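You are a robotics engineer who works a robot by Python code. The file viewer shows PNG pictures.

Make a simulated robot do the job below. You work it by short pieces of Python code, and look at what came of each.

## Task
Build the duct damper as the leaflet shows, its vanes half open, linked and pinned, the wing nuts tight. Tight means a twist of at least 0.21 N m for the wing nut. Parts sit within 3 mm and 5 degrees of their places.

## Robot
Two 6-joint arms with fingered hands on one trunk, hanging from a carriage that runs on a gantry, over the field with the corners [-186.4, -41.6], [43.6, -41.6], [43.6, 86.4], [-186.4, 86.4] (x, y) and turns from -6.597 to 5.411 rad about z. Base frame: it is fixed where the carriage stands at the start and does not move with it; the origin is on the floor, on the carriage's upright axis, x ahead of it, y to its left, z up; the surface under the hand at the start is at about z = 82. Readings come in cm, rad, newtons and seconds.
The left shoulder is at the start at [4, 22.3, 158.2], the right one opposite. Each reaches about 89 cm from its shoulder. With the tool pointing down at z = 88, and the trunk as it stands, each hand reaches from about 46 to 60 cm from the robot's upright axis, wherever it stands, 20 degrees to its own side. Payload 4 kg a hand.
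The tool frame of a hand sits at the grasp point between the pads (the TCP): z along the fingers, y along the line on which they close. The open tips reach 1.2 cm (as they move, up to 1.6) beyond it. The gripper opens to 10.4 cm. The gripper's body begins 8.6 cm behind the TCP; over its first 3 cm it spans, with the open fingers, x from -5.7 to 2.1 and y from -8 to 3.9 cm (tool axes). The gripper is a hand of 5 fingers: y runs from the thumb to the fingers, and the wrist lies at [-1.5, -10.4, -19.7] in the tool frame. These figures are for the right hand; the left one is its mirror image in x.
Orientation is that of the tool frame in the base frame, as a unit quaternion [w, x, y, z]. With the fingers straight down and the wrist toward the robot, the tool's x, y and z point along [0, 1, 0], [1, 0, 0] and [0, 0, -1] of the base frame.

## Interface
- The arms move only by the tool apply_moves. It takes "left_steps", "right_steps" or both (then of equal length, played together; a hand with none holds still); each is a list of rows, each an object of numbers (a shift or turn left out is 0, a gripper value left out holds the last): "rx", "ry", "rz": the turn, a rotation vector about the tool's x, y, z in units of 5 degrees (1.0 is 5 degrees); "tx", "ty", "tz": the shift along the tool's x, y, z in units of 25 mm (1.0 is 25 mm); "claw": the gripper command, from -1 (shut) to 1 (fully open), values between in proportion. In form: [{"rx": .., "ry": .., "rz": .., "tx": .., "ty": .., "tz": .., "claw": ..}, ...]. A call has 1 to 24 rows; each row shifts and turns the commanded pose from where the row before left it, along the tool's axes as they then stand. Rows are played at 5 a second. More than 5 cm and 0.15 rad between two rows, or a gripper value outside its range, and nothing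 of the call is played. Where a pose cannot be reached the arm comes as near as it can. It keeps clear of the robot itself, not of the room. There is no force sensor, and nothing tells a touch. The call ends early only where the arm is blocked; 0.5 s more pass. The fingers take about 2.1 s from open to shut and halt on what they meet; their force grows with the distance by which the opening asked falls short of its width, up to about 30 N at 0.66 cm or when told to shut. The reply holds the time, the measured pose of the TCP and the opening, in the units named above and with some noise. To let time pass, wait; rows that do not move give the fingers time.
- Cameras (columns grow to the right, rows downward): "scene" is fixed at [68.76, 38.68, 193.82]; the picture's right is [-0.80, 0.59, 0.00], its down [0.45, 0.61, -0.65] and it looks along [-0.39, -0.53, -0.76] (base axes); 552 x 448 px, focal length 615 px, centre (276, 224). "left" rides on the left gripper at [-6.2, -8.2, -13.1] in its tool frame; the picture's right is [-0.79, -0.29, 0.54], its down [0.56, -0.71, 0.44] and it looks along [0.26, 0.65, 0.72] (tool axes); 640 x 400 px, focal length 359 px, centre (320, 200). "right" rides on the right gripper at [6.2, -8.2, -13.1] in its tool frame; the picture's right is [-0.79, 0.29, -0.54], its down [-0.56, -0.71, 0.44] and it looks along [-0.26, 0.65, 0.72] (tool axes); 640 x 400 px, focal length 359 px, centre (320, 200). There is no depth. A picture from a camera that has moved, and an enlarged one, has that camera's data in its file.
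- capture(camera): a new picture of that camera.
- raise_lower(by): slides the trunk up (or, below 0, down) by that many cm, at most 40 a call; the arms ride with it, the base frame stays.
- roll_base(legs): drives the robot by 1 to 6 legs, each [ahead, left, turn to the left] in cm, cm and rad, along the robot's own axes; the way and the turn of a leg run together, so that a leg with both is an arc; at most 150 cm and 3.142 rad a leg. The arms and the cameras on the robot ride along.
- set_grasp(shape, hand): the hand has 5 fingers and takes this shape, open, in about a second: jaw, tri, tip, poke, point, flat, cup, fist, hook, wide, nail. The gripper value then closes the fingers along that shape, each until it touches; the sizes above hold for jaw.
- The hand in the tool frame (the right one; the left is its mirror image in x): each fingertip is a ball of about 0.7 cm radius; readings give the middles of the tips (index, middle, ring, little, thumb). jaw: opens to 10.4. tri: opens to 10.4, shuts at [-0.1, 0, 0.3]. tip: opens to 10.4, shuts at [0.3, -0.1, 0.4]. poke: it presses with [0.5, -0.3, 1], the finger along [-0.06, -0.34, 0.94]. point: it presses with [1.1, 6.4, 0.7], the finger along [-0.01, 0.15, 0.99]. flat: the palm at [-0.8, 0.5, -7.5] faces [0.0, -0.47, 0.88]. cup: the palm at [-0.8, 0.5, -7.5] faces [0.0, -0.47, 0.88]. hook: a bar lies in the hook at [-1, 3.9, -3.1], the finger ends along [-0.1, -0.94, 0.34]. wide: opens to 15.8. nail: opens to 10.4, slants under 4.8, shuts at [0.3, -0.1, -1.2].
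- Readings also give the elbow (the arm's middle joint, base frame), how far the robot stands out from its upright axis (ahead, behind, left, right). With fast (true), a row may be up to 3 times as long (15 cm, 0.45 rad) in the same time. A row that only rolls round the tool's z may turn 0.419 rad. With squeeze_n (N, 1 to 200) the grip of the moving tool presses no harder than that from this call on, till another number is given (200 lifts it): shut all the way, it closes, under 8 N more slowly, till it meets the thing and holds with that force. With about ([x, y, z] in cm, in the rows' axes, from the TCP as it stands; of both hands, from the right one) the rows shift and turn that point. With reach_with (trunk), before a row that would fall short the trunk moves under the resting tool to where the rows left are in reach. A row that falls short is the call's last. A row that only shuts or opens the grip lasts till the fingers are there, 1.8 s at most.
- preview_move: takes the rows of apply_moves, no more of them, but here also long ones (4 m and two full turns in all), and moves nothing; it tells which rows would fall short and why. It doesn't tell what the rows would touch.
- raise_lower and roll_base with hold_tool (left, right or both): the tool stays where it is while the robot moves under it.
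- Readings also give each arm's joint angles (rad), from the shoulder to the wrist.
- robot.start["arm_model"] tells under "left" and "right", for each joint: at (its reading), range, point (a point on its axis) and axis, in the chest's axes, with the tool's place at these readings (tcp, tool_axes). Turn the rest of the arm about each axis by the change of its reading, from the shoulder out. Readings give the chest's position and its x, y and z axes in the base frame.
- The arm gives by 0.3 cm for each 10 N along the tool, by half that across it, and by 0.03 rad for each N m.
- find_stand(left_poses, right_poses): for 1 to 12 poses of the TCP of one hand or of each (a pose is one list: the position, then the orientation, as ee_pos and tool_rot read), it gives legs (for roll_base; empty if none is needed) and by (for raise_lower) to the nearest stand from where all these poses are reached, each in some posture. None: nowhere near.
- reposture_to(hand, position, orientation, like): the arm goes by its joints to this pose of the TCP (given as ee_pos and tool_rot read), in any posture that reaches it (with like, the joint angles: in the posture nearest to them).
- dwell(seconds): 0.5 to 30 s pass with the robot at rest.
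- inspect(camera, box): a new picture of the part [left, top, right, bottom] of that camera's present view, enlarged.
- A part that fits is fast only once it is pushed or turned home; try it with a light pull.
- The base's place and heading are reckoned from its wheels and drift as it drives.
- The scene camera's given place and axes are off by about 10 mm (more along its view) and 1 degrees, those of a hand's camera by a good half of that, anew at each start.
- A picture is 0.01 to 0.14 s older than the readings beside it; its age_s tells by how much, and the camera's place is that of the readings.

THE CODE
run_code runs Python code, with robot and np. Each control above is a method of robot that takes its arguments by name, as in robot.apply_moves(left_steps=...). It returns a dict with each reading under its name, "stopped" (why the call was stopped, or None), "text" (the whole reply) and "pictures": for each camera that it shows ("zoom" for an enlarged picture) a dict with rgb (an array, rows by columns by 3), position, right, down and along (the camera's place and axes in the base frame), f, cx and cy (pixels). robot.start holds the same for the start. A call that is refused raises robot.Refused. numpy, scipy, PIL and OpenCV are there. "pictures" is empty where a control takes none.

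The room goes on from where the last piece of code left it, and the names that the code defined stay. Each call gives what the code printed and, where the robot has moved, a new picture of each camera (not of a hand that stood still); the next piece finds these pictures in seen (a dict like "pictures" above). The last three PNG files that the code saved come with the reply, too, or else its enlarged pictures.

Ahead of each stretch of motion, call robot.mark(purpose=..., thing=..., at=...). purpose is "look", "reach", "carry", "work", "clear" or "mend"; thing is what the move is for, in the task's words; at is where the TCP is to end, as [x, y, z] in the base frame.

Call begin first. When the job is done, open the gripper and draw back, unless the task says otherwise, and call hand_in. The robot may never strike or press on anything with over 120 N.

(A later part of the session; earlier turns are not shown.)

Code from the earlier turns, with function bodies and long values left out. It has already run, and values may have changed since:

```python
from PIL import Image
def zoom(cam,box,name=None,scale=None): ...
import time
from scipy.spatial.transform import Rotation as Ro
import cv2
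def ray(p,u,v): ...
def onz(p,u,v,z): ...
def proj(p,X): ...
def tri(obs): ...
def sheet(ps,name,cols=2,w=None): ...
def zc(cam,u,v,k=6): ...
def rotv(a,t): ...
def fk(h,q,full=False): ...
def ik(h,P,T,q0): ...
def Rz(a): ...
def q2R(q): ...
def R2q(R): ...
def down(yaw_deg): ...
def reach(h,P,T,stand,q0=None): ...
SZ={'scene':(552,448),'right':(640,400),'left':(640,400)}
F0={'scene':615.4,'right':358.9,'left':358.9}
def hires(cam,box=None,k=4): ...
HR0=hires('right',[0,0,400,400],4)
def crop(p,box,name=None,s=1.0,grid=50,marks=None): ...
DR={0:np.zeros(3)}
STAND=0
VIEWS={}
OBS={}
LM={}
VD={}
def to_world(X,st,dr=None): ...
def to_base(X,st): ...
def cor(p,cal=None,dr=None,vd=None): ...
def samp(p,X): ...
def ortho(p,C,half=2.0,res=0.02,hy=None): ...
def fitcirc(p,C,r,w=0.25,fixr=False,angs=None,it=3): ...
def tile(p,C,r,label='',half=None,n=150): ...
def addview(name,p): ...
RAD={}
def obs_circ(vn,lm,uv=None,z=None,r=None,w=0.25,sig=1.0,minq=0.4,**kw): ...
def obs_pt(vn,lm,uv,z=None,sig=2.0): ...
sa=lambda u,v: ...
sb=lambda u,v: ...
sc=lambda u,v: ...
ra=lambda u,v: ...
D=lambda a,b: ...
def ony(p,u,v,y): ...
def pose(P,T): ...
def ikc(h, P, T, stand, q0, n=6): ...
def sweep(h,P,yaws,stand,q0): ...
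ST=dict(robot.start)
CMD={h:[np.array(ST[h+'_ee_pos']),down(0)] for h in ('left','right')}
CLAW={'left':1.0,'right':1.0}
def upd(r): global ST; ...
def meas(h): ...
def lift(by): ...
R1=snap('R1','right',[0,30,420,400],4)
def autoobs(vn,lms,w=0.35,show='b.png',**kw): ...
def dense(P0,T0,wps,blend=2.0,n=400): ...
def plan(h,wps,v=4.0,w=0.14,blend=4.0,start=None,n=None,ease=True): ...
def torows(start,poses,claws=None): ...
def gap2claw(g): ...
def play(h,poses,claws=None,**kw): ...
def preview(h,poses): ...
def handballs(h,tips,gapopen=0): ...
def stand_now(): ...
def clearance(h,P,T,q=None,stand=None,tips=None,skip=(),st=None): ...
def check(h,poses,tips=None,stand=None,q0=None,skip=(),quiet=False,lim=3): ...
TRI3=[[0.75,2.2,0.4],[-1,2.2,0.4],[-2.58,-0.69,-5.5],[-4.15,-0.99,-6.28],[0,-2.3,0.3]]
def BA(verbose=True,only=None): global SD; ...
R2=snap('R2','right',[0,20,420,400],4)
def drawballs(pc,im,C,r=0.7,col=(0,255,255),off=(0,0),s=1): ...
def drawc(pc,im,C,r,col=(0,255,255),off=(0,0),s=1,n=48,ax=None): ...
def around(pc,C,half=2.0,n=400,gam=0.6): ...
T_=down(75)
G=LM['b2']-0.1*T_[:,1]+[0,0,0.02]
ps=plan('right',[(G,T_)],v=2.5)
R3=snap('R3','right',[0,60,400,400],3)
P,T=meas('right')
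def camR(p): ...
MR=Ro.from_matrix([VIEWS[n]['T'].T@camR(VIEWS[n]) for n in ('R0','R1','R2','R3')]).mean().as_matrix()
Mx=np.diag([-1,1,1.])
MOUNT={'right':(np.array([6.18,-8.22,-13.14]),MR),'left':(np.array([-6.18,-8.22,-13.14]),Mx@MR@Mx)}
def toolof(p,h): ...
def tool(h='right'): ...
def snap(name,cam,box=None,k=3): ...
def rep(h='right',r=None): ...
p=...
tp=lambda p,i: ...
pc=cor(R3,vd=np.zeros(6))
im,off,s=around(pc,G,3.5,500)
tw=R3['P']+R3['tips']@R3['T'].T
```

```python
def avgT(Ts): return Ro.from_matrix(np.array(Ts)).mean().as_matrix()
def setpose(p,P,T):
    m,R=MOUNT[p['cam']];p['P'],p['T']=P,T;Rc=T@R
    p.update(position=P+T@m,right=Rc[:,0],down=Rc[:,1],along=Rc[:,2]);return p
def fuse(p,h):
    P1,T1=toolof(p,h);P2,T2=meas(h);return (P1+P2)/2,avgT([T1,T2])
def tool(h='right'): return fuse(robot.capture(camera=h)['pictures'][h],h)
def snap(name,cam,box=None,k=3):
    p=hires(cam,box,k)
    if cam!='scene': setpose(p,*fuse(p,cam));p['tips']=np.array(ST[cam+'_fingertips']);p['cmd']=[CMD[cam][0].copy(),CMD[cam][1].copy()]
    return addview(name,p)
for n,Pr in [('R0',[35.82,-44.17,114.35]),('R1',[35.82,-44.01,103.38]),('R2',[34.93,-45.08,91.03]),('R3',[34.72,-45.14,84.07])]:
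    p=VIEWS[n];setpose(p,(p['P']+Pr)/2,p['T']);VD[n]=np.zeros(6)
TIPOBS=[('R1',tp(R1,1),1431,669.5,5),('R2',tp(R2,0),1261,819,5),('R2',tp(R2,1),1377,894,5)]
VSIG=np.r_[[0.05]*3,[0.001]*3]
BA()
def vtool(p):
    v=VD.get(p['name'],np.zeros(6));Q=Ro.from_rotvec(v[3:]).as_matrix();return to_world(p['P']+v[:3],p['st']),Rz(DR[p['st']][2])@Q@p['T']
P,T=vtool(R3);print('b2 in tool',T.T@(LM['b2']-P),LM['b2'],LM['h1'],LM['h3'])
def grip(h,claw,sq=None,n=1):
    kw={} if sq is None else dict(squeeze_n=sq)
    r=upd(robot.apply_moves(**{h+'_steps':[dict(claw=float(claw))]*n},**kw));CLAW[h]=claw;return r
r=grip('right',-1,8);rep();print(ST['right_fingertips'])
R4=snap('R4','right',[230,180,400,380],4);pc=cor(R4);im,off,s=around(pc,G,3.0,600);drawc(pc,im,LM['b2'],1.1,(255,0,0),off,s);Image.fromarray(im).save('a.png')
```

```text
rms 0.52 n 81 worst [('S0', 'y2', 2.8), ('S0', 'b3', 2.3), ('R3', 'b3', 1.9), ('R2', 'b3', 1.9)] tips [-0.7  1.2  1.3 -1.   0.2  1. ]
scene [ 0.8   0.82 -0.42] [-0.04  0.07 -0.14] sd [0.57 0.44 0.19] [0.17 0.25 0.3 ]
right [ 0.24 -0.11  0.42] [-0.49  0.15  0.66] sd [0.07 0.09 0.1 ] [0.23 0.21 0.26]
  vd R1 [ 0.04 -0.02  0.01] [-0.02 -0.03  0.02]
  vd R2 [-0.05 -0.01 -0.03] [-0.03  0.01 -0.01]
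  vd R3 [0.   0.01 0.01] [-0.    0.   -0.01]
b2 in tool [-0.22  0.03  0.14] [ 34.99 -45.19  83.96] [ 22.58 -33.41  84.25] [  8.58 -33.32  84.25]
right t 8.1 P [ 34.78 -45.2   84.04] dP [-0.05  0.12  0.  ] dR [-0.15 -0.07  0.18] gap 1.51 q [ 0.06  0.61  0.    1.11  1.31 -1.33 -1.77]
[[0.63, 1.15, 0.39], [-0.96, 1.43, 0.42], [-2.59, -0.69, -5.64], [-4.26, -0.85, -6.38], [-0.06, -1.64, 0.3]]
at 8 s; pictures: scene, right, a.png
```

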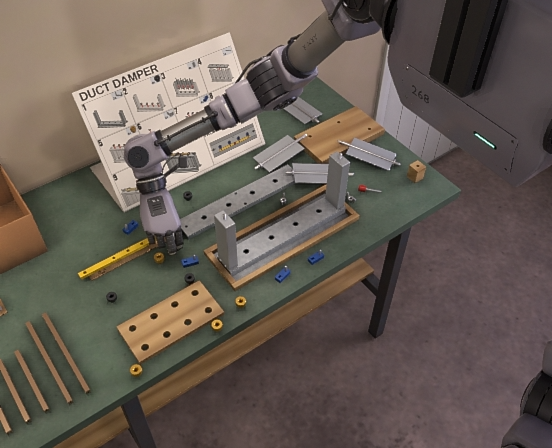

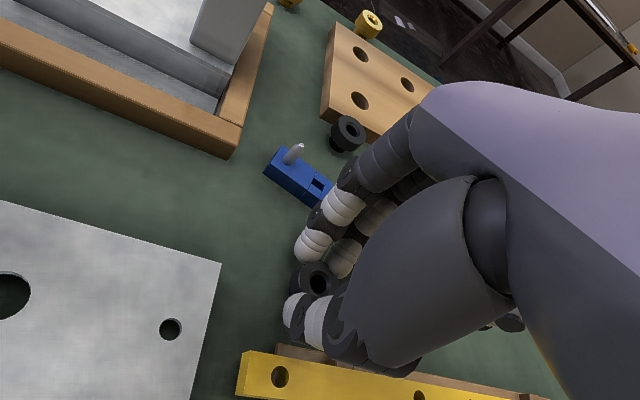

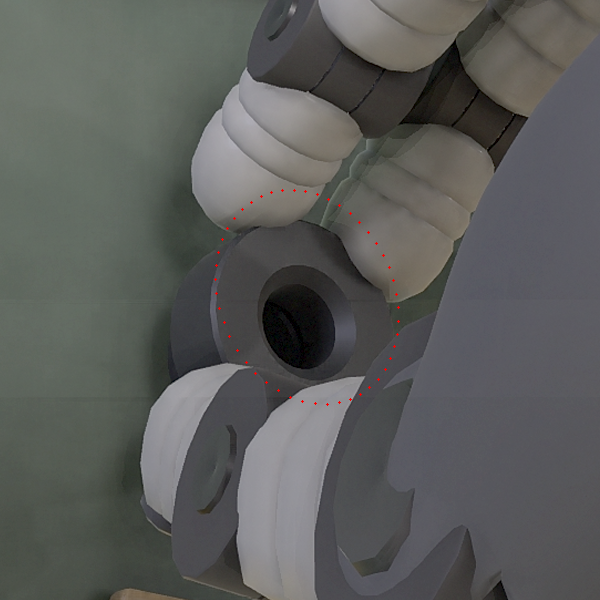

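```python
T_=down(75);H3=LM['h3']
ps=plan('right',[(G+[0,0,5.5],T_),(np.array([19,-43.5,90.5]),T_),(H3+[1.0,-1.0,6],T_),(H3+[0.0,-0.1,3.8],T_)],v=3.5,blend=3)
q=check('right',ps);print(preview('right',ps)[:200])
p2=plan('right',[(H3+[0,0,1.1],T_)],start=ps[-1]);check('right',p2,q0=q)
```

```text
rows 12 ikerr 0.00 maxdq 0.17 qend [-0.99  0.8   0.    2.04  1.32 -0.7  -1.48] min|q6| 0.60 margin 0.12(j1) [(2.6, 'rail', 'tip1', 11), (2.7, 'table', 'tip1', 0)]
every row is in reach
right fingertips at the last pose, as now bent (base frame): [[8.2, -32.0, 87.7], [9.9, -32.3, 87.7], [10.9, -34.7, 93.8], [12.4, -35.4, 94.4], [8.1, -34.9, 87.8]]
rows 1 ikerr 0.00 maxdq 0.11 qend [-0.9   0.69  0.    1.94  1.31 -0.79 -1.57] min|q6| 0.79 margin 0.25(j1) [(-0.1, 'rail', 'tip1', 0), (2.1, 'table', 'tip1', 0), (2.7, 'postL', 'cam', 0)]
at 8 s; pictures: scene
```

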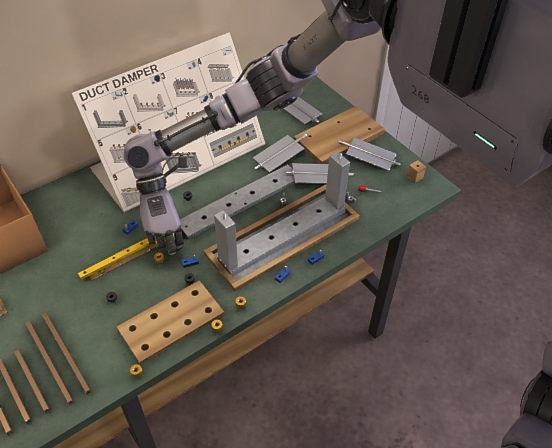

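```python
T2=down(85)
ps=plan('right',[(G+[0,0,5.5],T_),(np.array([19,-43.5,90.5]),down(80)),(H3+[1.0,-1.0,6],T2),(H3+[0.0,-0.1,3.8],T2)],v=3.5,blend=3)
check('right',ps)
robot.mark(purpose='carry',thing='black bush',at=[8.5,-33.4,85.4])
r=play('right',ps);rep();print(ST['right_fingertips'])
R5=snap('R5','right',[0,40,400,400],4)
autoobs('R5',['h3','h4'],w=0.4)
P,T=R5['P'],R5['T'];pc=cor(R5);im,off,s=around(pc,P+[0,0,-1.5],4.0,700);drawc(pc,im,P+T@[-0.2,-0.1,0.14],1.1,(255,0,0),off,s);drawc(pc,im,LM['h3'],0.7,(0,255,0),off,s);Image.fromarray(im).save('a.png')
```

```text
rows 12 ikerr 0.00 maxdq 0.17 qend [-0.94  0.79  0.    2.03  1.32 -0.85 -1.6 ] min|q6| 0.74 margin 0.18(j1) [(2.6, 'rail', 'tip1', 11), (2.7, 'table', 'tip1', 0)]
right t 11.0 P [  8.68 -33.35  88.11] dP [0.1  0.07 0.06] dR [ 0.07 -0.15  0.21] gap 1.39 q [-0.93  0.79  0.    2.03  1.32 -0.85 -1.6 ]
[[0.56, 1.22, 0.35], [-0.96, 1.43, 0.42], [-2.78, -0.42, -6.66], [-4.28, -0.66, -7.01], [-0.01, -1.62, 0.22]]
at 11 s; pictures: scene, right, b.png, a.png
```

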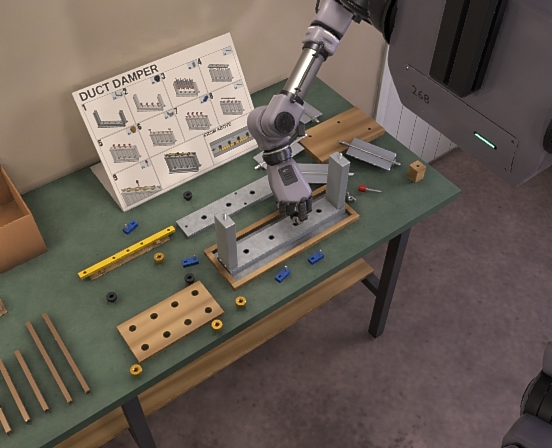

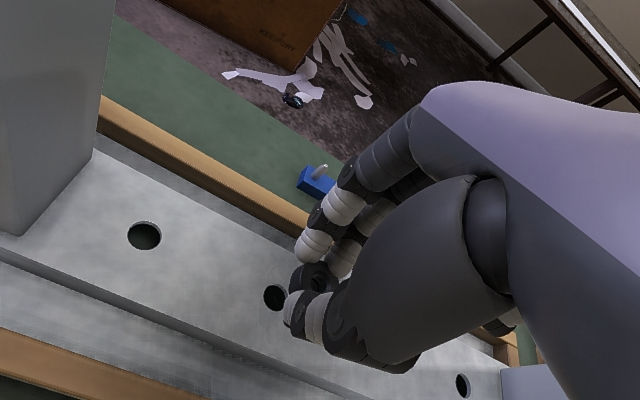

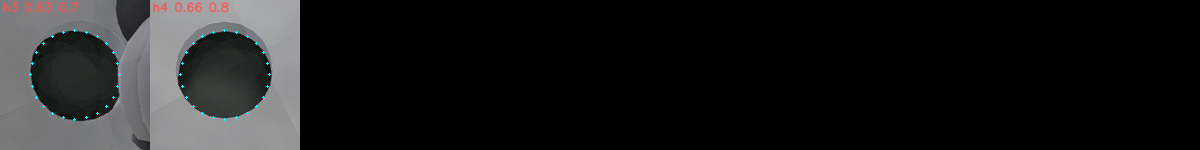

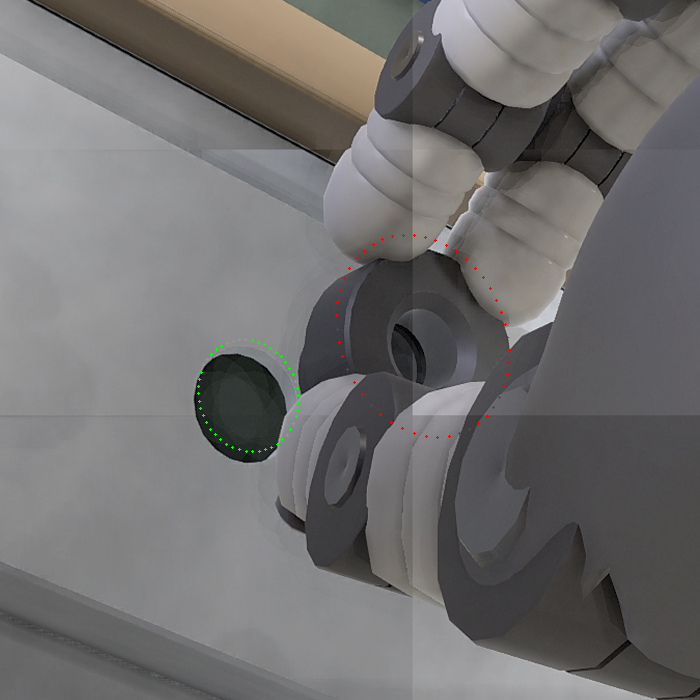

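```python
open('fit.py','w').write('''
def grad_img(pc,sig=1.2):
    if 'G' not in VIEWS.get(pc.get('name'),{}) or VIEWS[pc['name']].get('Gs')!=sig:
        L=np.log(pc['rgb'].astype(np.float32)+10);L=cv2.GaussianBlur(L,(0,0),sig)
        G=(cv2.Sobel(L,cv2.CV_32F,1,0,ksize=3)/8,cv2.Sobel(L,cv2.CV_32F,0,1,ksize=3)/8)
        if pc.get('name') in VIEWS:
            for v in VIEWS.values(): v.pop('G',None) if v.get('Gt',0)<time.time()-600 else None
            VIEWS[pc['name']].update(G=G,Gs=sig,Gt=time.time())
        return G
    return VIEWS[pc['name']]['G']
def gdir(G,uv,nr):
    m=(uv-0.5).astype(np.float32);sh=m.shape[:-1];m=m.reshape(1,-1,2) if m.ndim==2 else m
    gx=cv2.remap(G[0],m[...,0],m[...,1],cv2.INTER_LINEAR).reshape(*sh,3);gy=cv2.remap(G[1],m[...,0],m[...,1],cv2.INTER_LINEAR).reshape(*sh,3)
    return np.linalg.norm(gx*nr[...,0:1]+gy*nr[...,1:2],axis=-1)/1.73
def uvn(pc,X,Tn):
    uv=proj(pc,X);t=proj(pc,X+1e-3*Tn)-uv;t/=np.linalg.norm(t,axis=1,keepdims=True)+1e-12;return uv,np.c_[-t[:,1],t[:,0]]
def fitmodel(pcs,fn,x0,sig,ws=(12,8,5,3,3),gmin=0.012,masks=None,x_prior=None):
    # fn(x,pc)->(points,tangents); sig: prior sd per parameter
    pcs=pcs if isinstance(pcs,list) else [pcs];x=np.array(x0,float);xp=np.array(x0 if x_prior is None else x_prior,float);sig=np.array(sig,float)
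    for w in ws:
        data=[]
        for k,pc in enumerate(pcs):
            G=grad_img(pc);X,Tn=fn(x,pc);uv,nr=uvn(pc,X,Tn);ts=np.arange(-w,w+.01,0.5)
            g=gdir(G,uv[:,None]+nr[:,None]*ts[None,:,None],nr[:,None])
            pk=np.zeros_like(g,bool);pk[:,1:-1]=(g[:,1:-1]>=g[:,:-2])&(g[:,1:-1]>g[:,2:])
            sc=np.minimum(g,0.06)*pk*np.exp(-0.5*(ts/(0.8*w))**2)+1e-3*g*pk;j=sc.argmax(1);ok=g[np.arange(len(j)),j]*pk[np.arange(len(j)),j]>gmin
            if masks and masks[k] is not None: ok&=~masks[k](uv)
            data.append((uv+nr*ts[j][:,None],nr,ok))
        def res(x):
            return np.concatenate([(((proj(pc,fn(x,pc)[0])-e)*nr).sum(1))[ok] for pc,(e,nr,ok) in zip(pcs,data)])
        for it in range(4):
            r=res(x);J=np.stack([(res(x+np.eye(len(x))[i]*1e-4)-r)/1e-4 for i in range(len(x))],1)
            wt=1/(1+(r/max(w/4,0.8))**2)/4
            H=J.T@(J*wt[:,None])+np.diag(1/sig**2);x=x-np.linalg.solve(H,J.T@(r*wt)+(x-xp)/sig**2)
    r=res(x);tot=sum(len(d[2]) for d in data)
    return x,(np.abs(r)<1.5).sum()/tot,np.sqrt(np.diag(np.linalg.inv(H)))
def fitmulti(pcs,fn,x0,sig,n=20,spread=None,**kw):
    rng=np.random.default_rng(1);best=None;spread=np.array(sig if spread is None else spread)
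    for i in range(n):
        xs=np.array(x0,float)+(rng.normal(size=len(x0))*spread if i else 0)
        o=fitmodel(pcs,fn,xs,sig,x_prior=x0,**kw)
        if best is None or o[1]>best[1]: best=o
    return best
def circ(C,R,r,z=0,a0=0,a1=360,n=40):
    A=np.radians(np.linspace(a0,a1,n,endpoint=(a1-a0<360)));X=np.c_[r*np.cos(A),r*np.sin(A),np.full(n,z)];Tn=np.c_[-np.sin(A),np.cos(A),0*A]
    return C+X@R.T,Tn@R.T
def seg(C,R,a,b,n=12):
    a=np.array(a,float);b=np.array(b,float);s=np.linspace(0.06,0.94,n)[:,None];d=(b-a)/np.linalg.norm(b-a)
    return C+(a+(b-a)*s)@R.T,np.tile(R@d,(n,1))
def cat(L): return np.concatenate([l[0] for l in L]),np.concatenate([l[1] for l in L])
def azim(pc,C,R):
    d=R.T@(pc['position']-C);return np.degrees(np.arctan2(d[1],d[0]))
def sil(pc,C,R,r,z0,z1,n=8,r1=None):
    d=R.T@(pc['position']-C);a=np.arctan2(d[1],d[0]);b=np.arccos(min(r/np.hypot(d[0],d[1]),1));r1=r if r1 is None else r1
    return [seg(C,R,[r*np.cos(t),r*np.sin(t),z0],[r1*np.cos(t),r1*np.sin(t),z1],n) for t in (a+b,a-b)]
def tiltR(a,b): return Ro.from_rotvec([a,b,0]).as_matrix()
def show(pc,C,half,X=None,n=500,gam=0.6,X2=None):
    im,off,s=around(pc,np.array(C,float),half,n,gam)
    for XX,col in ((X,(0,255,255)),(X2,(255,0,0))):
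        if XX is not None:
            for u,v in proj(pc,XX): cv2.circle(im,(int(round((u-off[0])*s-.5)),int(round((v-off[1])*s-.5))),1,col,-1)
    return im
def holefn(r,th):
    def fn(x,pc):
        C=np.array(x[:3]);R=np.eye(3);a=azim(pc,C,R)
        return cat([circ(C,R,r,0,a-180,a+180,48),circ(C,R,r,-th,a+115,a+245,18)])
    return fn
''')
exec(open('fit.py').read())
BD=[1.085,0.575,0.42,0.16,0.97]
def bushpts(C,R,pc,d=None,spig=False):
    d=BD if d is None else d;a=azim(pc,C,R)
    L=[circ(C,R,d[0]-0.02,0,n=60),circ(C,R,d[1],0,n=40),circ(C,R,d[2],-d[3],a+70,a+290,24),circ(C,R,d[0],-d[4],a-80,a+80,30)]+sil(pc,C,R,d[0],-0.05,-d[4])
    return cat(L)
pcs=[cor(R2),cor(R3)]
x,q,sd=fitmodel(pcs,lambda x,pc:bushpts(x[:3],np.eye(3),pc,x[3:]),np.r_[LM['b2'],BD],[.05,.05,.01]+[.05]*5,gmin=0.008);print(x.round(3),q,sd);BD=list(x[3:])
T=[show(pc,x[:3]-[0,0,.5],1.8,bushpts(x[:3],np.eye(3),pc)[0],400) for pc in pcs]
x,q,sd=fitmodel([cor(R5)],lambda x,pc:holefn(x[3],x[4])(x,pc),np.r_[LM['h4'],.7,.2],[.3,.3,.001,.03,.1],gmin=0.004);print(x.round(3),q);T.append(show(cor(R5),x[:3],1.2,holefn(x[3],x[4])(x,cor(R5))[0],400))
def fingermask(p,pc,extra=0.12):
    P,Tt=vtool(p);tw=P+p['tips']@Tt.T;B=[(tw[0],0.72),(tw[1],0.72),(tw[4],0.85)]
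    B+=[(tw[4]+Tt@np.array([0.1,-0.45,-1.0])*k,0.95+0.06*k) for k in (1,2,3,4,5)]
    def m(uv):
        d=pc['along']+np.outer((uv[:,0]-pc['cx'])/pc['f'],pc['right'])+np.outer((uv[:,1]-pc['cy'])/pc['f'],pc['down']);d/=np.linalg.norm(d,axis=1,keepdims=True)
        o=np.zeros(len(uv),bool)
        for c,r in B: o|=np.linalg.norm(np.cross(c-pc['position'],d),axis=1)<r+0.03
        return o
    return m
def fitbush(p,x0=(-0.15,-0.1,0.1,0,0),n=25):
    pc=cor(p);P,Tt=vtool(p);F=np.diag([1,-1,-1.])
    fn=lambda x,pc:bushpts(P+Tt@x[:3],Tt@tiltR(*x[3:5])@F,pc)
    mk=fingermask(p,pc)
    x,q,sd=fitmulti([pc],fn,x0,[.2,.2,.15,.2,.2],n=n,spread=[.1,.1,.1,.1,.1],masks=[mk],gmin=0.006)
    X=fn(x,pc)[0];tip=x[:3]+tiltR(*x[3:5])@[0,0,1.85]
    print('bush in tool',x[:3],'tilt',np.degrees(x[3:]),'q %.2f'%q,'sd',sd[:3],np.degrees(sd[3:]),'tip',tip)
    return x,tip,show(pc,P+Tt@x[:3],1.8,X[~mk(proj(pc,X))],400)
for p in (R4,R5):
    x,tip,im=fitbush(p);T.append(im)
sheet(T,'a.png',cols=3)
```

```text
[ 35.01 -45.19  83.96   1.08   0.58   0.43   0.16   0.91] 0.9029411764705882 [0.01 0.   0.01 0.   0.   0.01 0.02 0.02]
[  1.55 -33.38  84.25   0.69   0.02] 0.7727272727272727
bush in tool [-0.29 -0.19  0.12] tilt [ 0.37 -0.1 ] q 0.42 sd [0.03 0.04 0.07] [1.27 0.59] tip [-0.29 -0.2   1.97]
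bush in tool [-0.34 -0.16  0.17] tilt [-1.08  2.82] q 0.41 sd [0.03 0.05 0.08] [1.22 0.54] tip [-0.25 -0.12  2.02]
at 11 s; pictures: a.png
```

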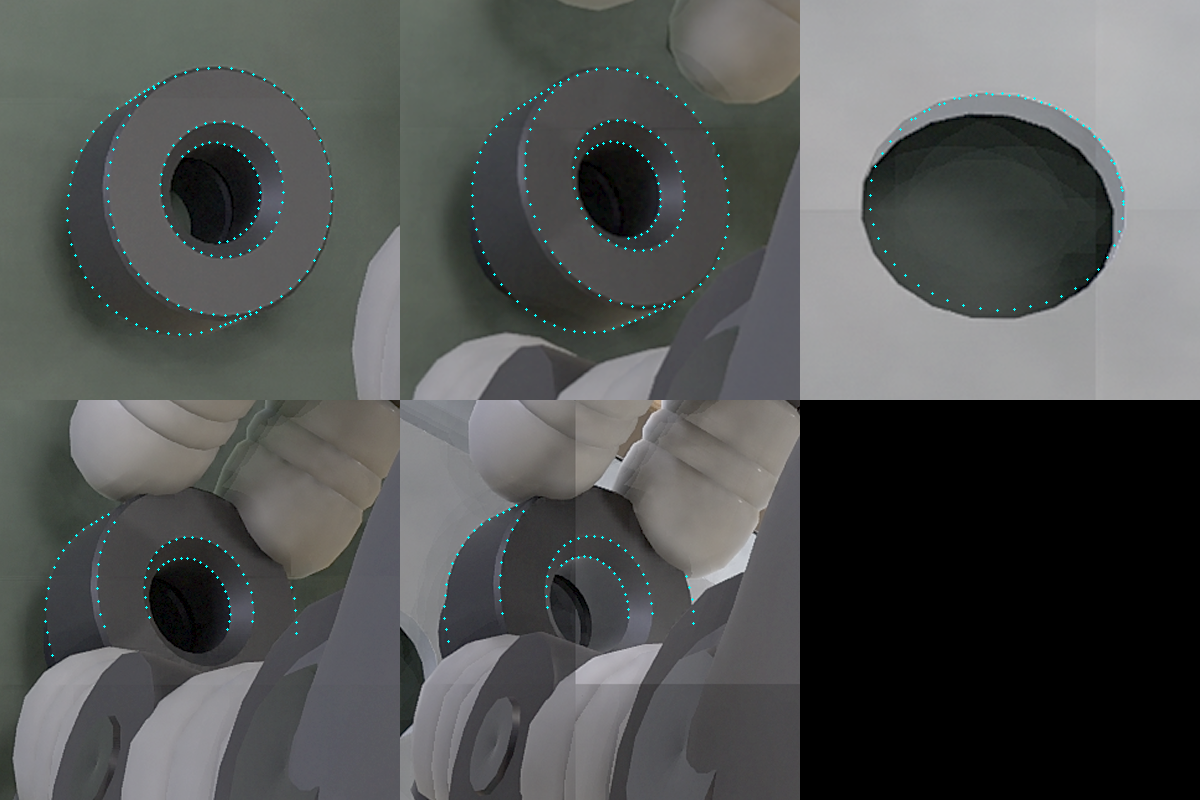

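```python
def hires(cam,box=None,k=4):
    W,H=SZ[cam]
    if box is None: box=[0,0,W,H]
    l,t,r_,b=[int(round(x)) for x in box]
    l=max(l,0);t=max(t,0);r_=min(r_,W);b=min(b,H)
    w,h=int(round(W/k)),int(round(H/k))
    out=np.zeros(((b-t)*k,(r_-l)*k,3),np.float32);wt=np.zeros(out.shape[:2],np.float32)
    f=F0[cam]*k;cx=(W/2-l)*k;cy=(H/2-t)*k
    def starts(a,e,n,M):
        m=max(1,int(np.ceil((e-a-6)/(n-6))));return [int(round(min(x,M-n))) for x in (np.linspace(a,max(e-n,a),m))]
    for y0 in starts(t,b,h,H):
        for x0 in starts(l,r_,w,W):
            p=robot.inspect(camera=cam,box=[x0,y0,x0+w,y0+h])['pictures']['zoom']
            s=f/p['f'];M=np.array([[s,0,cx-s*p['cx']+0.5*s-0.5],[0,s,cy-s*p['cy']+0.5*s-0.5]]);sz=(out.shape[1],out.shape[0])
            wi=cv2.warpAffine(p['rgb'],M,sz,flags=cv2.INTER_LINEAR,borderMode=cv2.BORDER_REPLICATE).astype(np.float32)
            hh,ww=p['rgb'].shape[:2];fe=np.minimum.outer(np.minimum(np.arange(hh)+1,hh-np.arange(hh)),np.minimum(np.arange(ww)+1,ww-np.arange(ww))).clip(0,6*k).astype(np.float32)
            m=cv2.warpAffine(fe,M,sz);ov=(m>1)&(wt>1)
            if ov.sum()>200:
                g=(out[ov]/wt[ov][:,None]).mean(0)/wi[ov].mean(0).clip(1);wi*=np.clip(g,0.7,1.4)**0.7
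            out+=wi*m[...,None];wt+=m
    out=np.clip(out/np.maximum(wt,1e-6)[...,None],0,255).astype(np.uint8)
    return dict(rgb=out,position=p['position'],right=p['right'],down=p['down'],along=p['along'],f=f,cx=cx,cy=cy,cam=cam)
TH={'h':0.2,'t':0.2}
def obs_hole(vn,l,r=None,th=None,spread=0.12,mask=True,minq=0.35,sig=1.2):
    p=VIEWS[vn];pc=cor(p);r=r or RAD[l];th=TH.get(l[0],0.2) if th is None else th
    mk=fingermask(p,pc) if mask and p['cam']!='scene' else None
    px=pc['f']/((LM[l]-pc['position'])@pc['along'])
    x,q,sd=fitmulti([pc],holefn(r,th),LM[l],[.4,.4,.0005],n=12,spread=[spread,spread,0],masks=[mk],gmin=0.004,ws=(max(px*0.12,4),max(px*0.07,3),3,3))
    if q>minq: OBS[(vn,l)]=(*proj(pc,x),sig)
    else: OBS.pop((vn,l),None)
    im=show(pc,x,max(r*1.6,0.7),holefn(r,th)(x,pc)[0],200);cv2.putText(im,'%s %s %.2f'%(vn,l,q),(2,11),0,0.4,(255,80,80),1,cv2.LINE_AA);return im
for l in ('h1','h2','h3','h4','t1','t2','t3','t4'): RAD[l]=0.7
R5=snap('R5','right',[90,150,500,400],4)
T=[obs_hole(*a) for a in [('R5','h3'),('R5','h4'),('R2','h1'),('R2','t0'),('R3','t0'),('S0','h1'),('S0','h2'),('S0','h3'),('S0','h4'),('S0','t0'),('S0','t1')]]
BA()
x,tip,im=fitbush(R5);T.append(cv2.resize(im,(200,200)));sheet(T,'a.png',cols=6)
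P,Tt=vtool(R5);print('tip world',P+Tt@tip,'h3',LM['h3'],'h4',LM['h4'],'h1',LM['h1'])
```

```text
rms 0.51 n 85 worst [('S0', 'y2', 2.8), ('S0', 'b3', 2.3), ('R3', 'b3', 2.1), ('R2', 'b3', 1.8)] tips [-0.7  1.2  1.2 -1.1  0.1  1. ]
scene [ 0.92  0.79 -0.37] [-0.02  0.01 -0.29] sd [0.35 0.42 0.14] [0.16 0.14 0.13]
right [ 0.26 -0.07  0.43] [-0.37  0.08  0.55] sd [0.06 0.06 0.09] [0.12 0.14 0.12]
  vd R2 [-0.05 -0.01 -0.03] [-0.04  0.01 -0.03]
  vd R3 [0.01 0.   0.02] [-0.   -0.    0.01]
  vd R5 [ 0.    0.   -0.01] [ 0. -0.  0.]
bush in tool [-0.35 -0.16  0.16] tilt [-0.75  3.12] q 0.38 sd [0.04 0.05 0.09] [1.24 0.53] tip [-0.25 -0.14  2.01]
tip world [  8.93 -33.5   86.09] h3 [  8.57 -33.42  84.27] h4 [  1.57 -33.34  84.27] h1 [ 22.57 -33.47  84.27]
at 11 s; pictures: a.png
```

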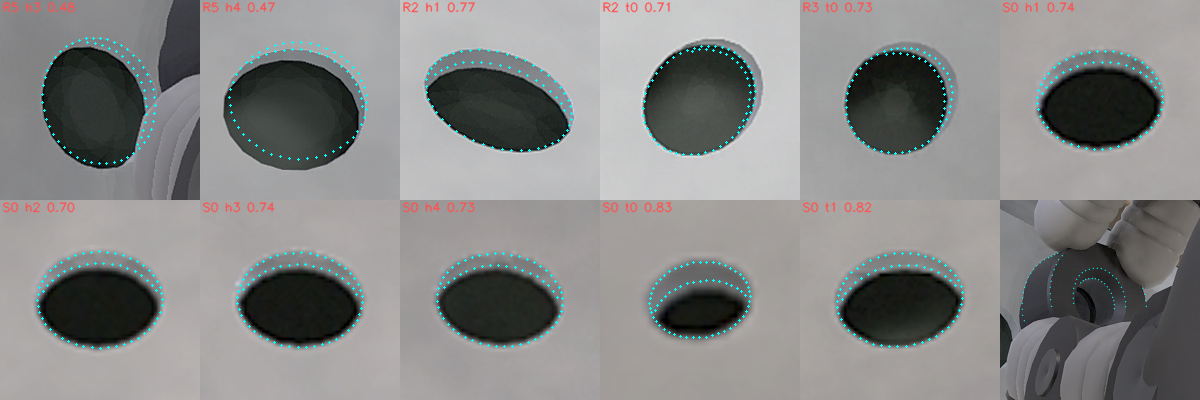

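```python
TH={'h':0.3,'t':0.3};RAD['t0']=0.36
T=[obs_hole(*a) for a in [('R5','h3'),('R5','h4'),('R2','h1'),('R2','t0'),('R3','t0'),('S0','h1'),('S0','h2'),('S0','h3'),('S0','h4'),('S0','t0'),('S0','t1')]]
BA()
x,tip,im=fitbush(R5);T.append(cv2.resize(im,(200,200)));sheet(T,'a.png',cols=6)
P,Tt=vtool(R5);print('tip world',P+Tt@tip,'h3',LM['h3'],'h4',LM['h4'],'h1',LM['h1'])
```

```text
rms 0.51 n 85 worst [('S0', 'y2', 2.7), ('S0', 'b3', 2.3), ('R3', 'b3', 2.1), ('R2', 'b3', 1.9)] tips [-0.7  1.3  1.2 -1.1  0.1  1. ]
scene [ 0.95  0.8  -0.34] [-0.02 -0.01 -0.32] sd [0.35 0.42 0.14] [0.16 0.14 0.13]
right [ 0.27 -0.06  0.44] [-0.36  0.06  0.54] sd [0.06 0.06 0.09] [0.12 0.14 0.12]
  vd R2 [-0.05 -0.02 -0.03] [-0.04  0.01 -0.03]
  vd R3 [0.01 0.   0.01] [-0.    0.    0.01]
  vd R5 [-0.01  0.01 -0.01] [ 0.  0. -0.]
bush in tool [-0.36 -0.16  0.17] tilt [-0.88  3.14] q 0.39 sd [0.04 0.05 0.09] [1.25 0.53] tip [-0.26 -0.13  2.01]
tip world [  8.93 -33.48  86.09] h3 [  8.58 -33.43  84.27] h4 [  1.57 -33.42  84.27] h1 [ 22.57 -33.47  84.27]
at 11 s; pictures: a.png
```

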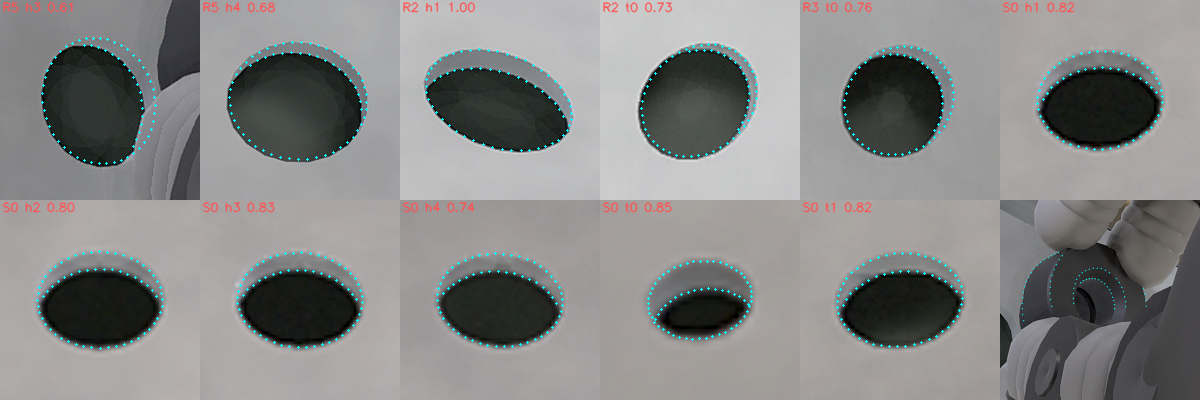

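```python
def wshift(d): return Rz(-DR[STAND][2])@np.array(d,float)
d=LM['h3']-(P+Tt@tip);d[0]-=0.01
P0,T0=CMD['right']
ps=[(P0+[d[0],d[1],-0.9],T0),(P0+[d[0],d[1],-1.6],T0),(P0+[d[0],d[1],-2.1],T0),(P0+[d[0],d[1],d[2]-0.72],T0)]
r=play('right',ps);rep()
def bushsnap(name):
    return snap(name,'right',[262,240,368,328],6)
R6=bushsnap('R6');x,tip,im=fitbush(R6,x0=x);P,Tt=vtool(R6);print(P+Tt@tip);Image.fromarray(im).save('a.png')
```

```text
right t 12.2 P [  8.21 -33.33  85.6 ] dP [-0.01  0.03  0.09] dR [ 0.13 -0.12  0.11] gap 1.4 q [-0.87  0.69  0.    1.93  1.3  -0.92 -1.68]
bush in tool [-0.41 -0.11  0.21] tilt [-2.27  3.29] q 0.39 sd [0.02 0.03 0.06] [0.8  0.36] tip [-0.31 -0.04  2.06]
[  8.52 -33.39  83.54]
at 12 s; pictures: scene, right, a.png
```

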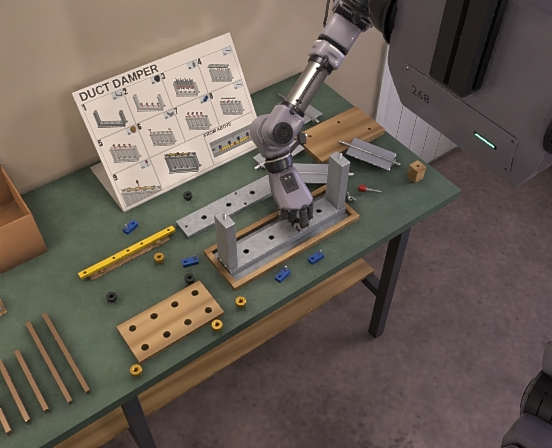

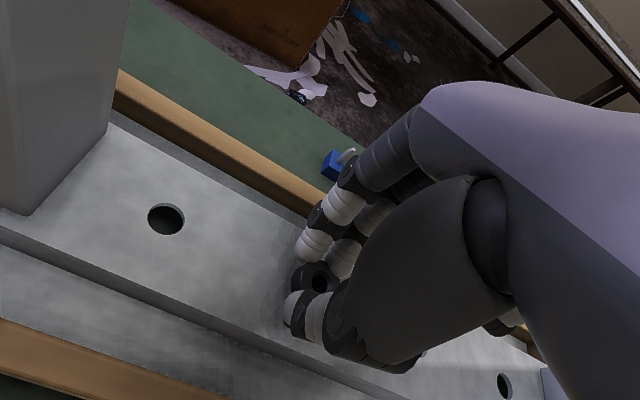

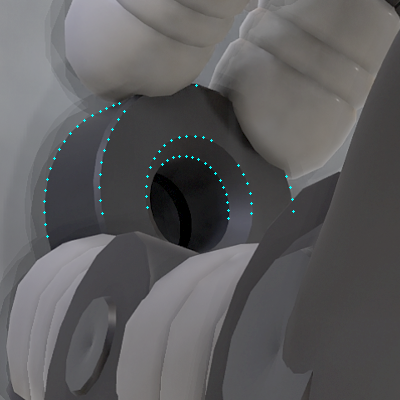

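```python
P0,T0=CMD['right']
play('right',[(P0+[0,0,-0.25],T0)])
robot.mark(purpose='clear',thing='black bush',at=[8.2,-33.4,90])
P0,T0=CMD['right']
ps=[(P0,T0),(P0+[0,0,1.2],T0),(P0+[0,0,3.2],T0),(P0+[0.3,-0.3,4.5],T0)]
r=play('right',ps,[gap2claw(3.4)]*4);rep();print(ST['right_fingertips'])
R7=snap('R7','right',[90,150,500,400],4)
def fit_seated(ps,C0,tilt=True):
    pcs=[cor(p) for p in ps];mk=[fingermask(p,pc) if p['cam']!='scene' else None for p,pc in zip(ps,pcs)]
    fn=lambda x,pc:bushpts(x[:3],tiltR(*x[3:5]),pc)
    x,q,sd=fitmulti(pcs,fn,np.r_[C0,0,0],[.3,.3,.3,.1,.1],n=10,spread=[.1,.1,.1,.02,.02],masks=mk,gmin=0.006)
    print('bush at',x[:3],'rel',x[:3]-C0,'tilt',np.degrees(x[3:]),'q %.2f'%q,sd[:3])
    return x,[show(pc,x[:3],2,fn(x,pc)[0],300) for pc in pcs]
T=[obs_hole('R7','h4'),obs_hole('R7','h2')];BA(False)
S3=snap('S3','scene',[250,185,342,260],6)
x,ims=fit_seated([R7],LM['h3']+[0,0,.93]);sheet(ims+T+[show(cor(S3),LM['h3'],3,None,300)],'a.png',cols=4)
```

```text
right t 14.9 P [  8.53 -33.55  89.85] dP [0.01 0.11 0.1 ] dR [ 0.14 -0.12  0.07] gap 3.6 q [-0.99  0.88  0.    2.08  1.34 -0.78 -1.55]
[[0.91, 2.32, 0.41], [-0.94, 2.43, 0.44], [-2.65, -0.74, -5.52], [-4.14, -1.03, -6.13], [0.02, -2.54, 0.27]]
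bush at [  8.57 -33.49  85.32] rel [ 0.   -0.05  0.12] tilt [-0.15 -0.17] q 0.92 [0.02 0.02 0.05]
at 15 s; pictures: scene, right, a.png
```

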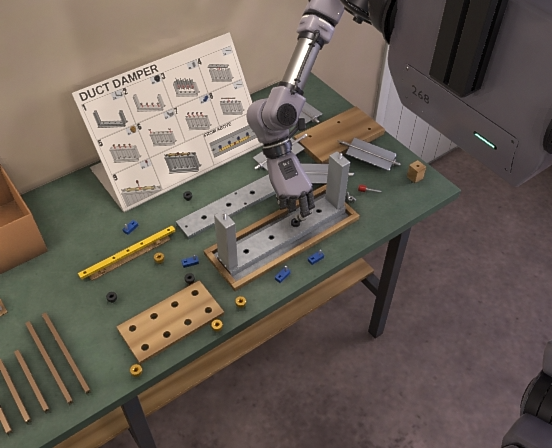

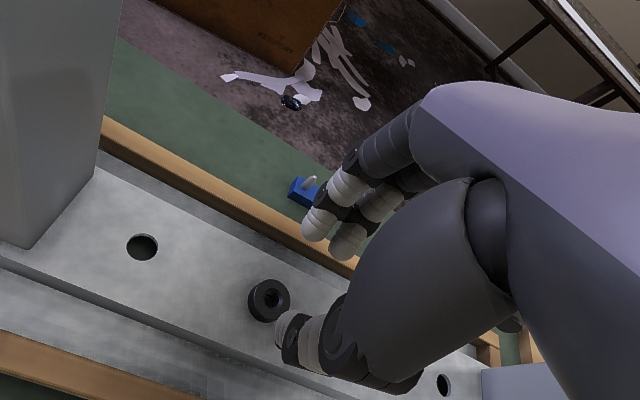

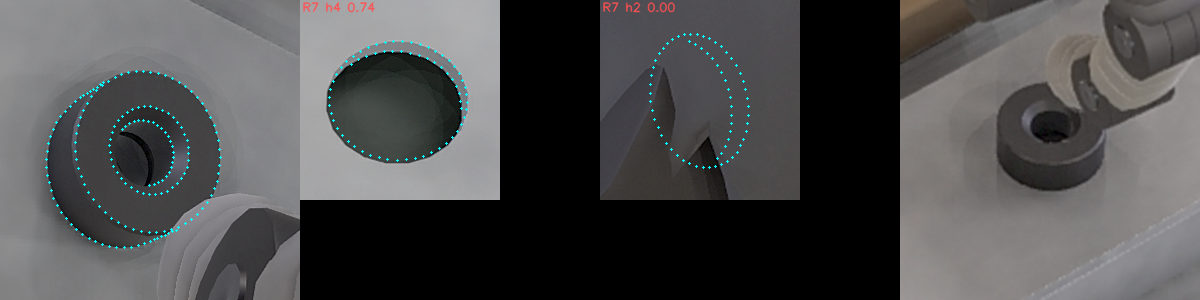

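```python
def tiny(): Image.fromarray(np.zeros((8,8,3),np.uint8)).save('z.png')
Tb=down(60);Gb=LM['b4']+[0,0,0.05]
p1=plan('right',[(np.array([14,-44,91.]),down(75)),(Gb+[0,0,6.5],Tb),(Gb+[0,0,4.5],Tb)]);q=check('right',p1)
p2=plan('right',[(Gb,Tb)],start=p1[-1]);q=check('right',p2,q0=q)
for yaw in (80,90,100):
    T4=down(yaw)
    p3=plan('right',[(Gb+[0,0,5],Tb),(np.array([6,-43,89.]),T4),(LM['h4']+[0.5,-1,4.5],T4),(LM['h4']+[0,0,3.2],T4),(LM['h4']+[0,0,1.1],T4)],start=p2[-1]);check('right',p3,q0=q,tips=TRI3)
    check('right',p3[3:],q0=q,tips=TRI3,stand=(0,0,0,153))
```

```text
rows 9 ikerr 0.00 maxdq 0.26 qend [-0.35  1.    0.    1.2   1.9  -1.06 -1.8 ] min|q6| 0.56 margin 0.14(j1) [(1.4, 'leaf8', 'wrist', 8), (1.7, 'leaf7', 'wrist', 8), (2.1, 'leaf6', 'wrist', 8), (2.5, 'leaf5', 'wrist', 8)]
rows 3 ikerr 0.00 maxdq 0.13 qend [-0.16  0.85  0.    0.95  1.76 -1.16 -1.92] min|q6| 1.09 margin 0.85(j6) [(-0.6, 'leaf7', 'wrist', 2), (-0.3, 'leaf6', 'wrist', 2), (-0.0, 'leaf5', 'wrist', 2), (0.4, 'leaf4', 'wrist', 2), (0.8, 'table', 'tip1', 2)]
rows 12 ikerr 0.26 maxdq 0.25 qend [-1.05  0.71  0.    1.94  1.38 -0.72 -1.76] min|q6| 0.52 margin 0.00(j1) [(-0.1, 'rail', 'tip0', 11), (0.4, 'leaf7', 'wrist', 0), (0.9, 'leaf6', 'wrist', 0), (0.9, 'leaf8', 'wrist', 0), (1.3, 'leaf5', 'wrist', 0)]
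rows 9 ikerr 0.00 maxdq 0.33 qend [-0.87  0.55  0.    1.7   1.37 -0.84 -1.92] min|q6| 0.78 margin 0.20(j1) [(-0.1, 'rail', 'tip0', 8), (1.6, 'postL', 'palm', 8), (2.1, 'table', 'tip0', 8), (2.5, 'studL', 'palm', 7)]
rows 12 ikerr 0.00 maxdq 0.20 qend [-1.01  0.7   0.    1.94  1.32 -0.86 -1.83] min|q6| 0.66 margin 0.03(j1) [(-0.1, 'rail', 'tip0', 11), (0.4, 'leaf7', 'wrist', 0), (0.9, 'leaf6', 'wrist', 0), (0.9, 'leaf8', 'wrist', 0), (1.3, 'leaf5', 'wrist', 0)]
rows 9 ikerr 0.00 maxdq 0.31 qend [-0.83  0.54  0.    1.7   1.29 -0.97 -2.  ] min|q6| 0.91 margin 0.24(j1) [(-0.1, 'rail', 'tip0', 8), (1.7, 'postL', 'palm', 7), (2.1, 'table', 'tip0', 8), (2.7, 'studL', 'palm', 7)]
rows 12 ikerr 0.00 maxdq 0.18 qend [-0.96  0.68  0.    1.95  1.25 -1.01 -1.92] min|q6| 0.81 margin 0.08(j1) [(-0.1, 'rail', 'tip0', 11), (0.4, 'leaf7', 'wrist', 0), (0.9, 'leaf6', 'wrist', 0), (0.9, 'leaf8', 'wrist', 0), (1.3, 'leaf5', 'wrist', 0)]
rows 9 ikerr 0.00 maxdq 0.30 qend [-0.8   0.51  0.    1.7   1.2  -1.1  -2.08] min|q6| 1.04 margin 0.28(j1) [(-0.1, 'rail', 'tip0', 8), (1.6, 'postL', 'palm', 7), (2.1, 'table', 'tip0', 8), (2.6, 'studL', 'palm', 7)]
at 15 s; pictures: none, as the robot has not moved
```

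```python
BOFF=np.array([-0.2,-0.12,0.12])
def obs_bush(vn,l,minq=0.45):
    p=VIEWS[vn];pc=cor(p);mk=[fingermask(p,pc)] if p['cam']!='scene' else None
    fn=lambda x,pc:bushpts(x[:3],np.eye(3),pc)
    x,q,sd=fitmulti([pc],fn,LM[l],[.4,.4,.0005],n=10,spread=[.15,.15,0],masks=mk,gmin=0.006)
    if q>minq: OBS[(vn,l)]=(*proj(pc,x),1.2)
    im=show(pc,x-[0,0,.4],1.8,fn(x,pc)[0],200);cv2.putText(im,'%s %s %.2f'%(vn,l,q),(2,11),0,0.4,(255,80,80),1,cv2.LINE_AA);return im
def inview(vn,l,m=1.0):
    pc=cor(VIEWS[vn]);d=LM[l]-pc['position'];z=d@pc['along']
    if z<3: return False
    u,v=proj(pc,LM[l]);H,W=pc['rgb'].shape[:2];r=RAD.get(l,0.5)*pc['f']/z*m
    if not(r<u<W-r and r<v<H-r): return False
    if pc['cam']!='scene':
        un=(u-pc['cx'])/pc['f']*358.9+320;vn_=(v-pc['cy'])/pc['f']*358.9+200
        if pc['cam']=='left': un=640-un
        poly=np.array([[430,75],[640,100],[640,400],[480,345],[420,395],[285,365],[275,290],[290,250],[300,195],[350,135]],np.float32)
        if cv2.pointPolygonTest(poly,(float(un),float(vn_)),True)>-2: return False
    return True
def relmove(p,Xw,off,T1=None):
    # commanded pose that brings the tool point 'off' onto world point Xw, from view p
    P,Tt=vtool(p);Rb=Rz(-DR[p['st']][2]);Pc,Tc=p['cmd']
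    Tw=Tt if T1 is None else T1
    Pw=np.array(Xw)-Tw@off
    return Pc+Rb@(Pw-P),(Tc if T1 is None else Rb@T1@Tt.T@Rb.T@Tc)
Tb=down(30);Gb=LM['b4']-Tb@BOFF
p1=plan('right',[(np.array([13,-43,91.]),down(65)),(Gb+[0,0,6.5],Tb),(Gb+[0,0,4.0],Tb)]);q=check('right',p1)
p2=plan('right',[(Gb,Tb)],start=p1[-1]);q=check('right',p2,q0=q)
robot.mark(purpose='reach',thing='black bush',at=[round(float(a),1) for a in Gb])
play('right',p1);rep()
R8=snap('R8','right',[0,100,400,400],3)
T=[obs_bush('R8','b4')]+[obs_hole('R8',l) for l in ('t0','t1','t2','l4') if inview('R8',l) and l[0]=='t']
T+=[obs_bush(v,l) for v,l in OBS.copy() if l[0]=='b' and v!='R8']
BA();sheet(T,'a.png',cols=6);print(LM['b4'],relmove(R8,LM['b4'],BOFF)[0],Gb)
```

```text
rows 9 ikerr 0.00 maxdq 0.43 qend [-0.61  1.07  0.    1.4   2.05 -0.55 -1.39] min|q6| 0.37 margin 0.07(j1) []
rows 3 ikerr 0.00 maxdq 0.09 qend [-0.44  0.91  0.    1.23  1.92 -0.66 -1.46] min|q6| 0.58 margin 0.59(j1) [(0.8, 'table', 'tip1', 2), (2.3, 'leaf0', 'f3', 2), (2.8, 'leaf4', 'wrist', 2)]
right t 17.2 P [ 24.07 -56.63  88.04] dP [ 0.04 -0.06 -0.05] dR [ 0.11 -0.11 -0.06] gap 3.6 q [-0.59  1.06  0.    1.39  2.05 -0.56 -1.4 ]
Traceback (most recent call last):
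  File "code34", line 32, in <module>
    T+=[obs_bush(v,l) for v,l in OBS.copy() if l[0]=='b' and v!='R8']
        ~~~~~~~~^^^^^
  File "code34", line 3, in obs_bush
    p=VIEWS[vn];pc=cor(p);mk=[fingermask(p,pc)] if p['cam']!='scene' else None
                              ~~~~~~~~~~^^^^^^
  File "code28", line 80, in fingermask
    P,Tt=vtool(p);tw=P+p['tips']@Tt.T;B=[(tw[0],0.72),(tw[1],0.72),(tw[4],0.85)]
                       ~^^^^^^^^
KeyError: 'tips'
at 17 s; pictures: scene, right, 195_zoom.png, 196_zoom.png, 197_zoom.png
```

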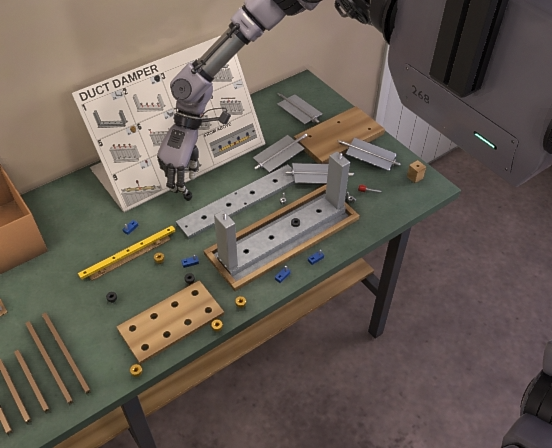

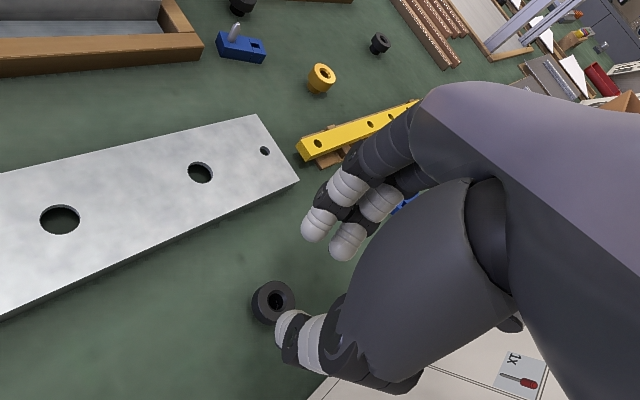

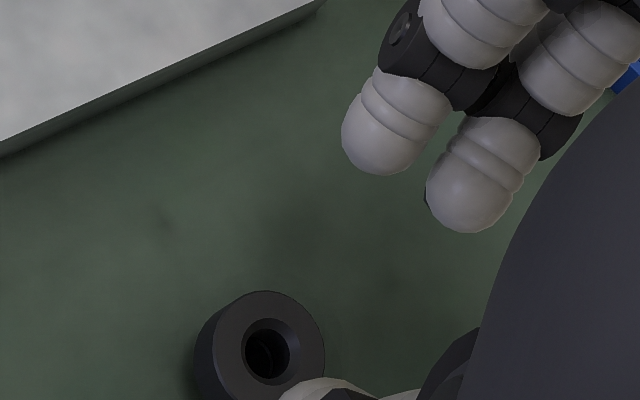

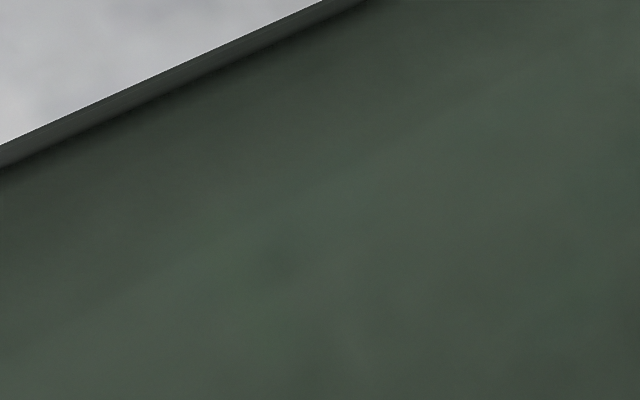

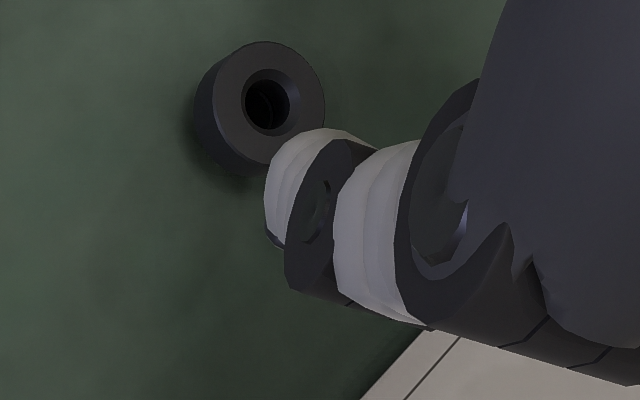

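```python
HR0['tips']=np.array(robot.start['right_fingertips'])
T+=[obs_bush(v,l) for v,l in OBS.copy() if l[0]=='b' and v!='R8']
T+=[obs_hole('S0',l) for l in ('t2','t3','t4')]
BA();sheet(T[:6]+T[-3:],'a.png',cols=5);print(LM['b4'],relmove(R8,LM['b4'],BOFF)[0],Gb)
```

```text
rms 0.35 n 90 worst [('S0', 'y2', 1.6), ('S0', 'b3', 1.6), ('S0', 'kc1', 1.5), ('R3', 'b3', 1.1)] tips [-0.6  1.3  1.2 -1.   0.2  1.1]
scene [ 0.94  0.42 -0.35] [-0.18 -0.01 -0.42] sd [0.3  0.34 0.13] [0.13 0.12 0.11]
right [ 0.3  -0.07  0.47] [-0.37 -0.03  0.54] sd [0.05 0.05 0.08] [0.11 0.13 0.09]
  vd R5 [-0.01 -0.   -0.01] [-0.  0.  0.]
  vd R7 [0.01 0.01 0.  ] [ 0. -0. -0.]
  vd R8 [0.01 0.02 0.02] [ 0.01 -0.   -0.  ]
[ 24.07 -56.79  83.95] [ 24.03 -56.51  84.1 ] [ 24.03 -56.57  84.09]
at 17 s; pictures: a.png
```

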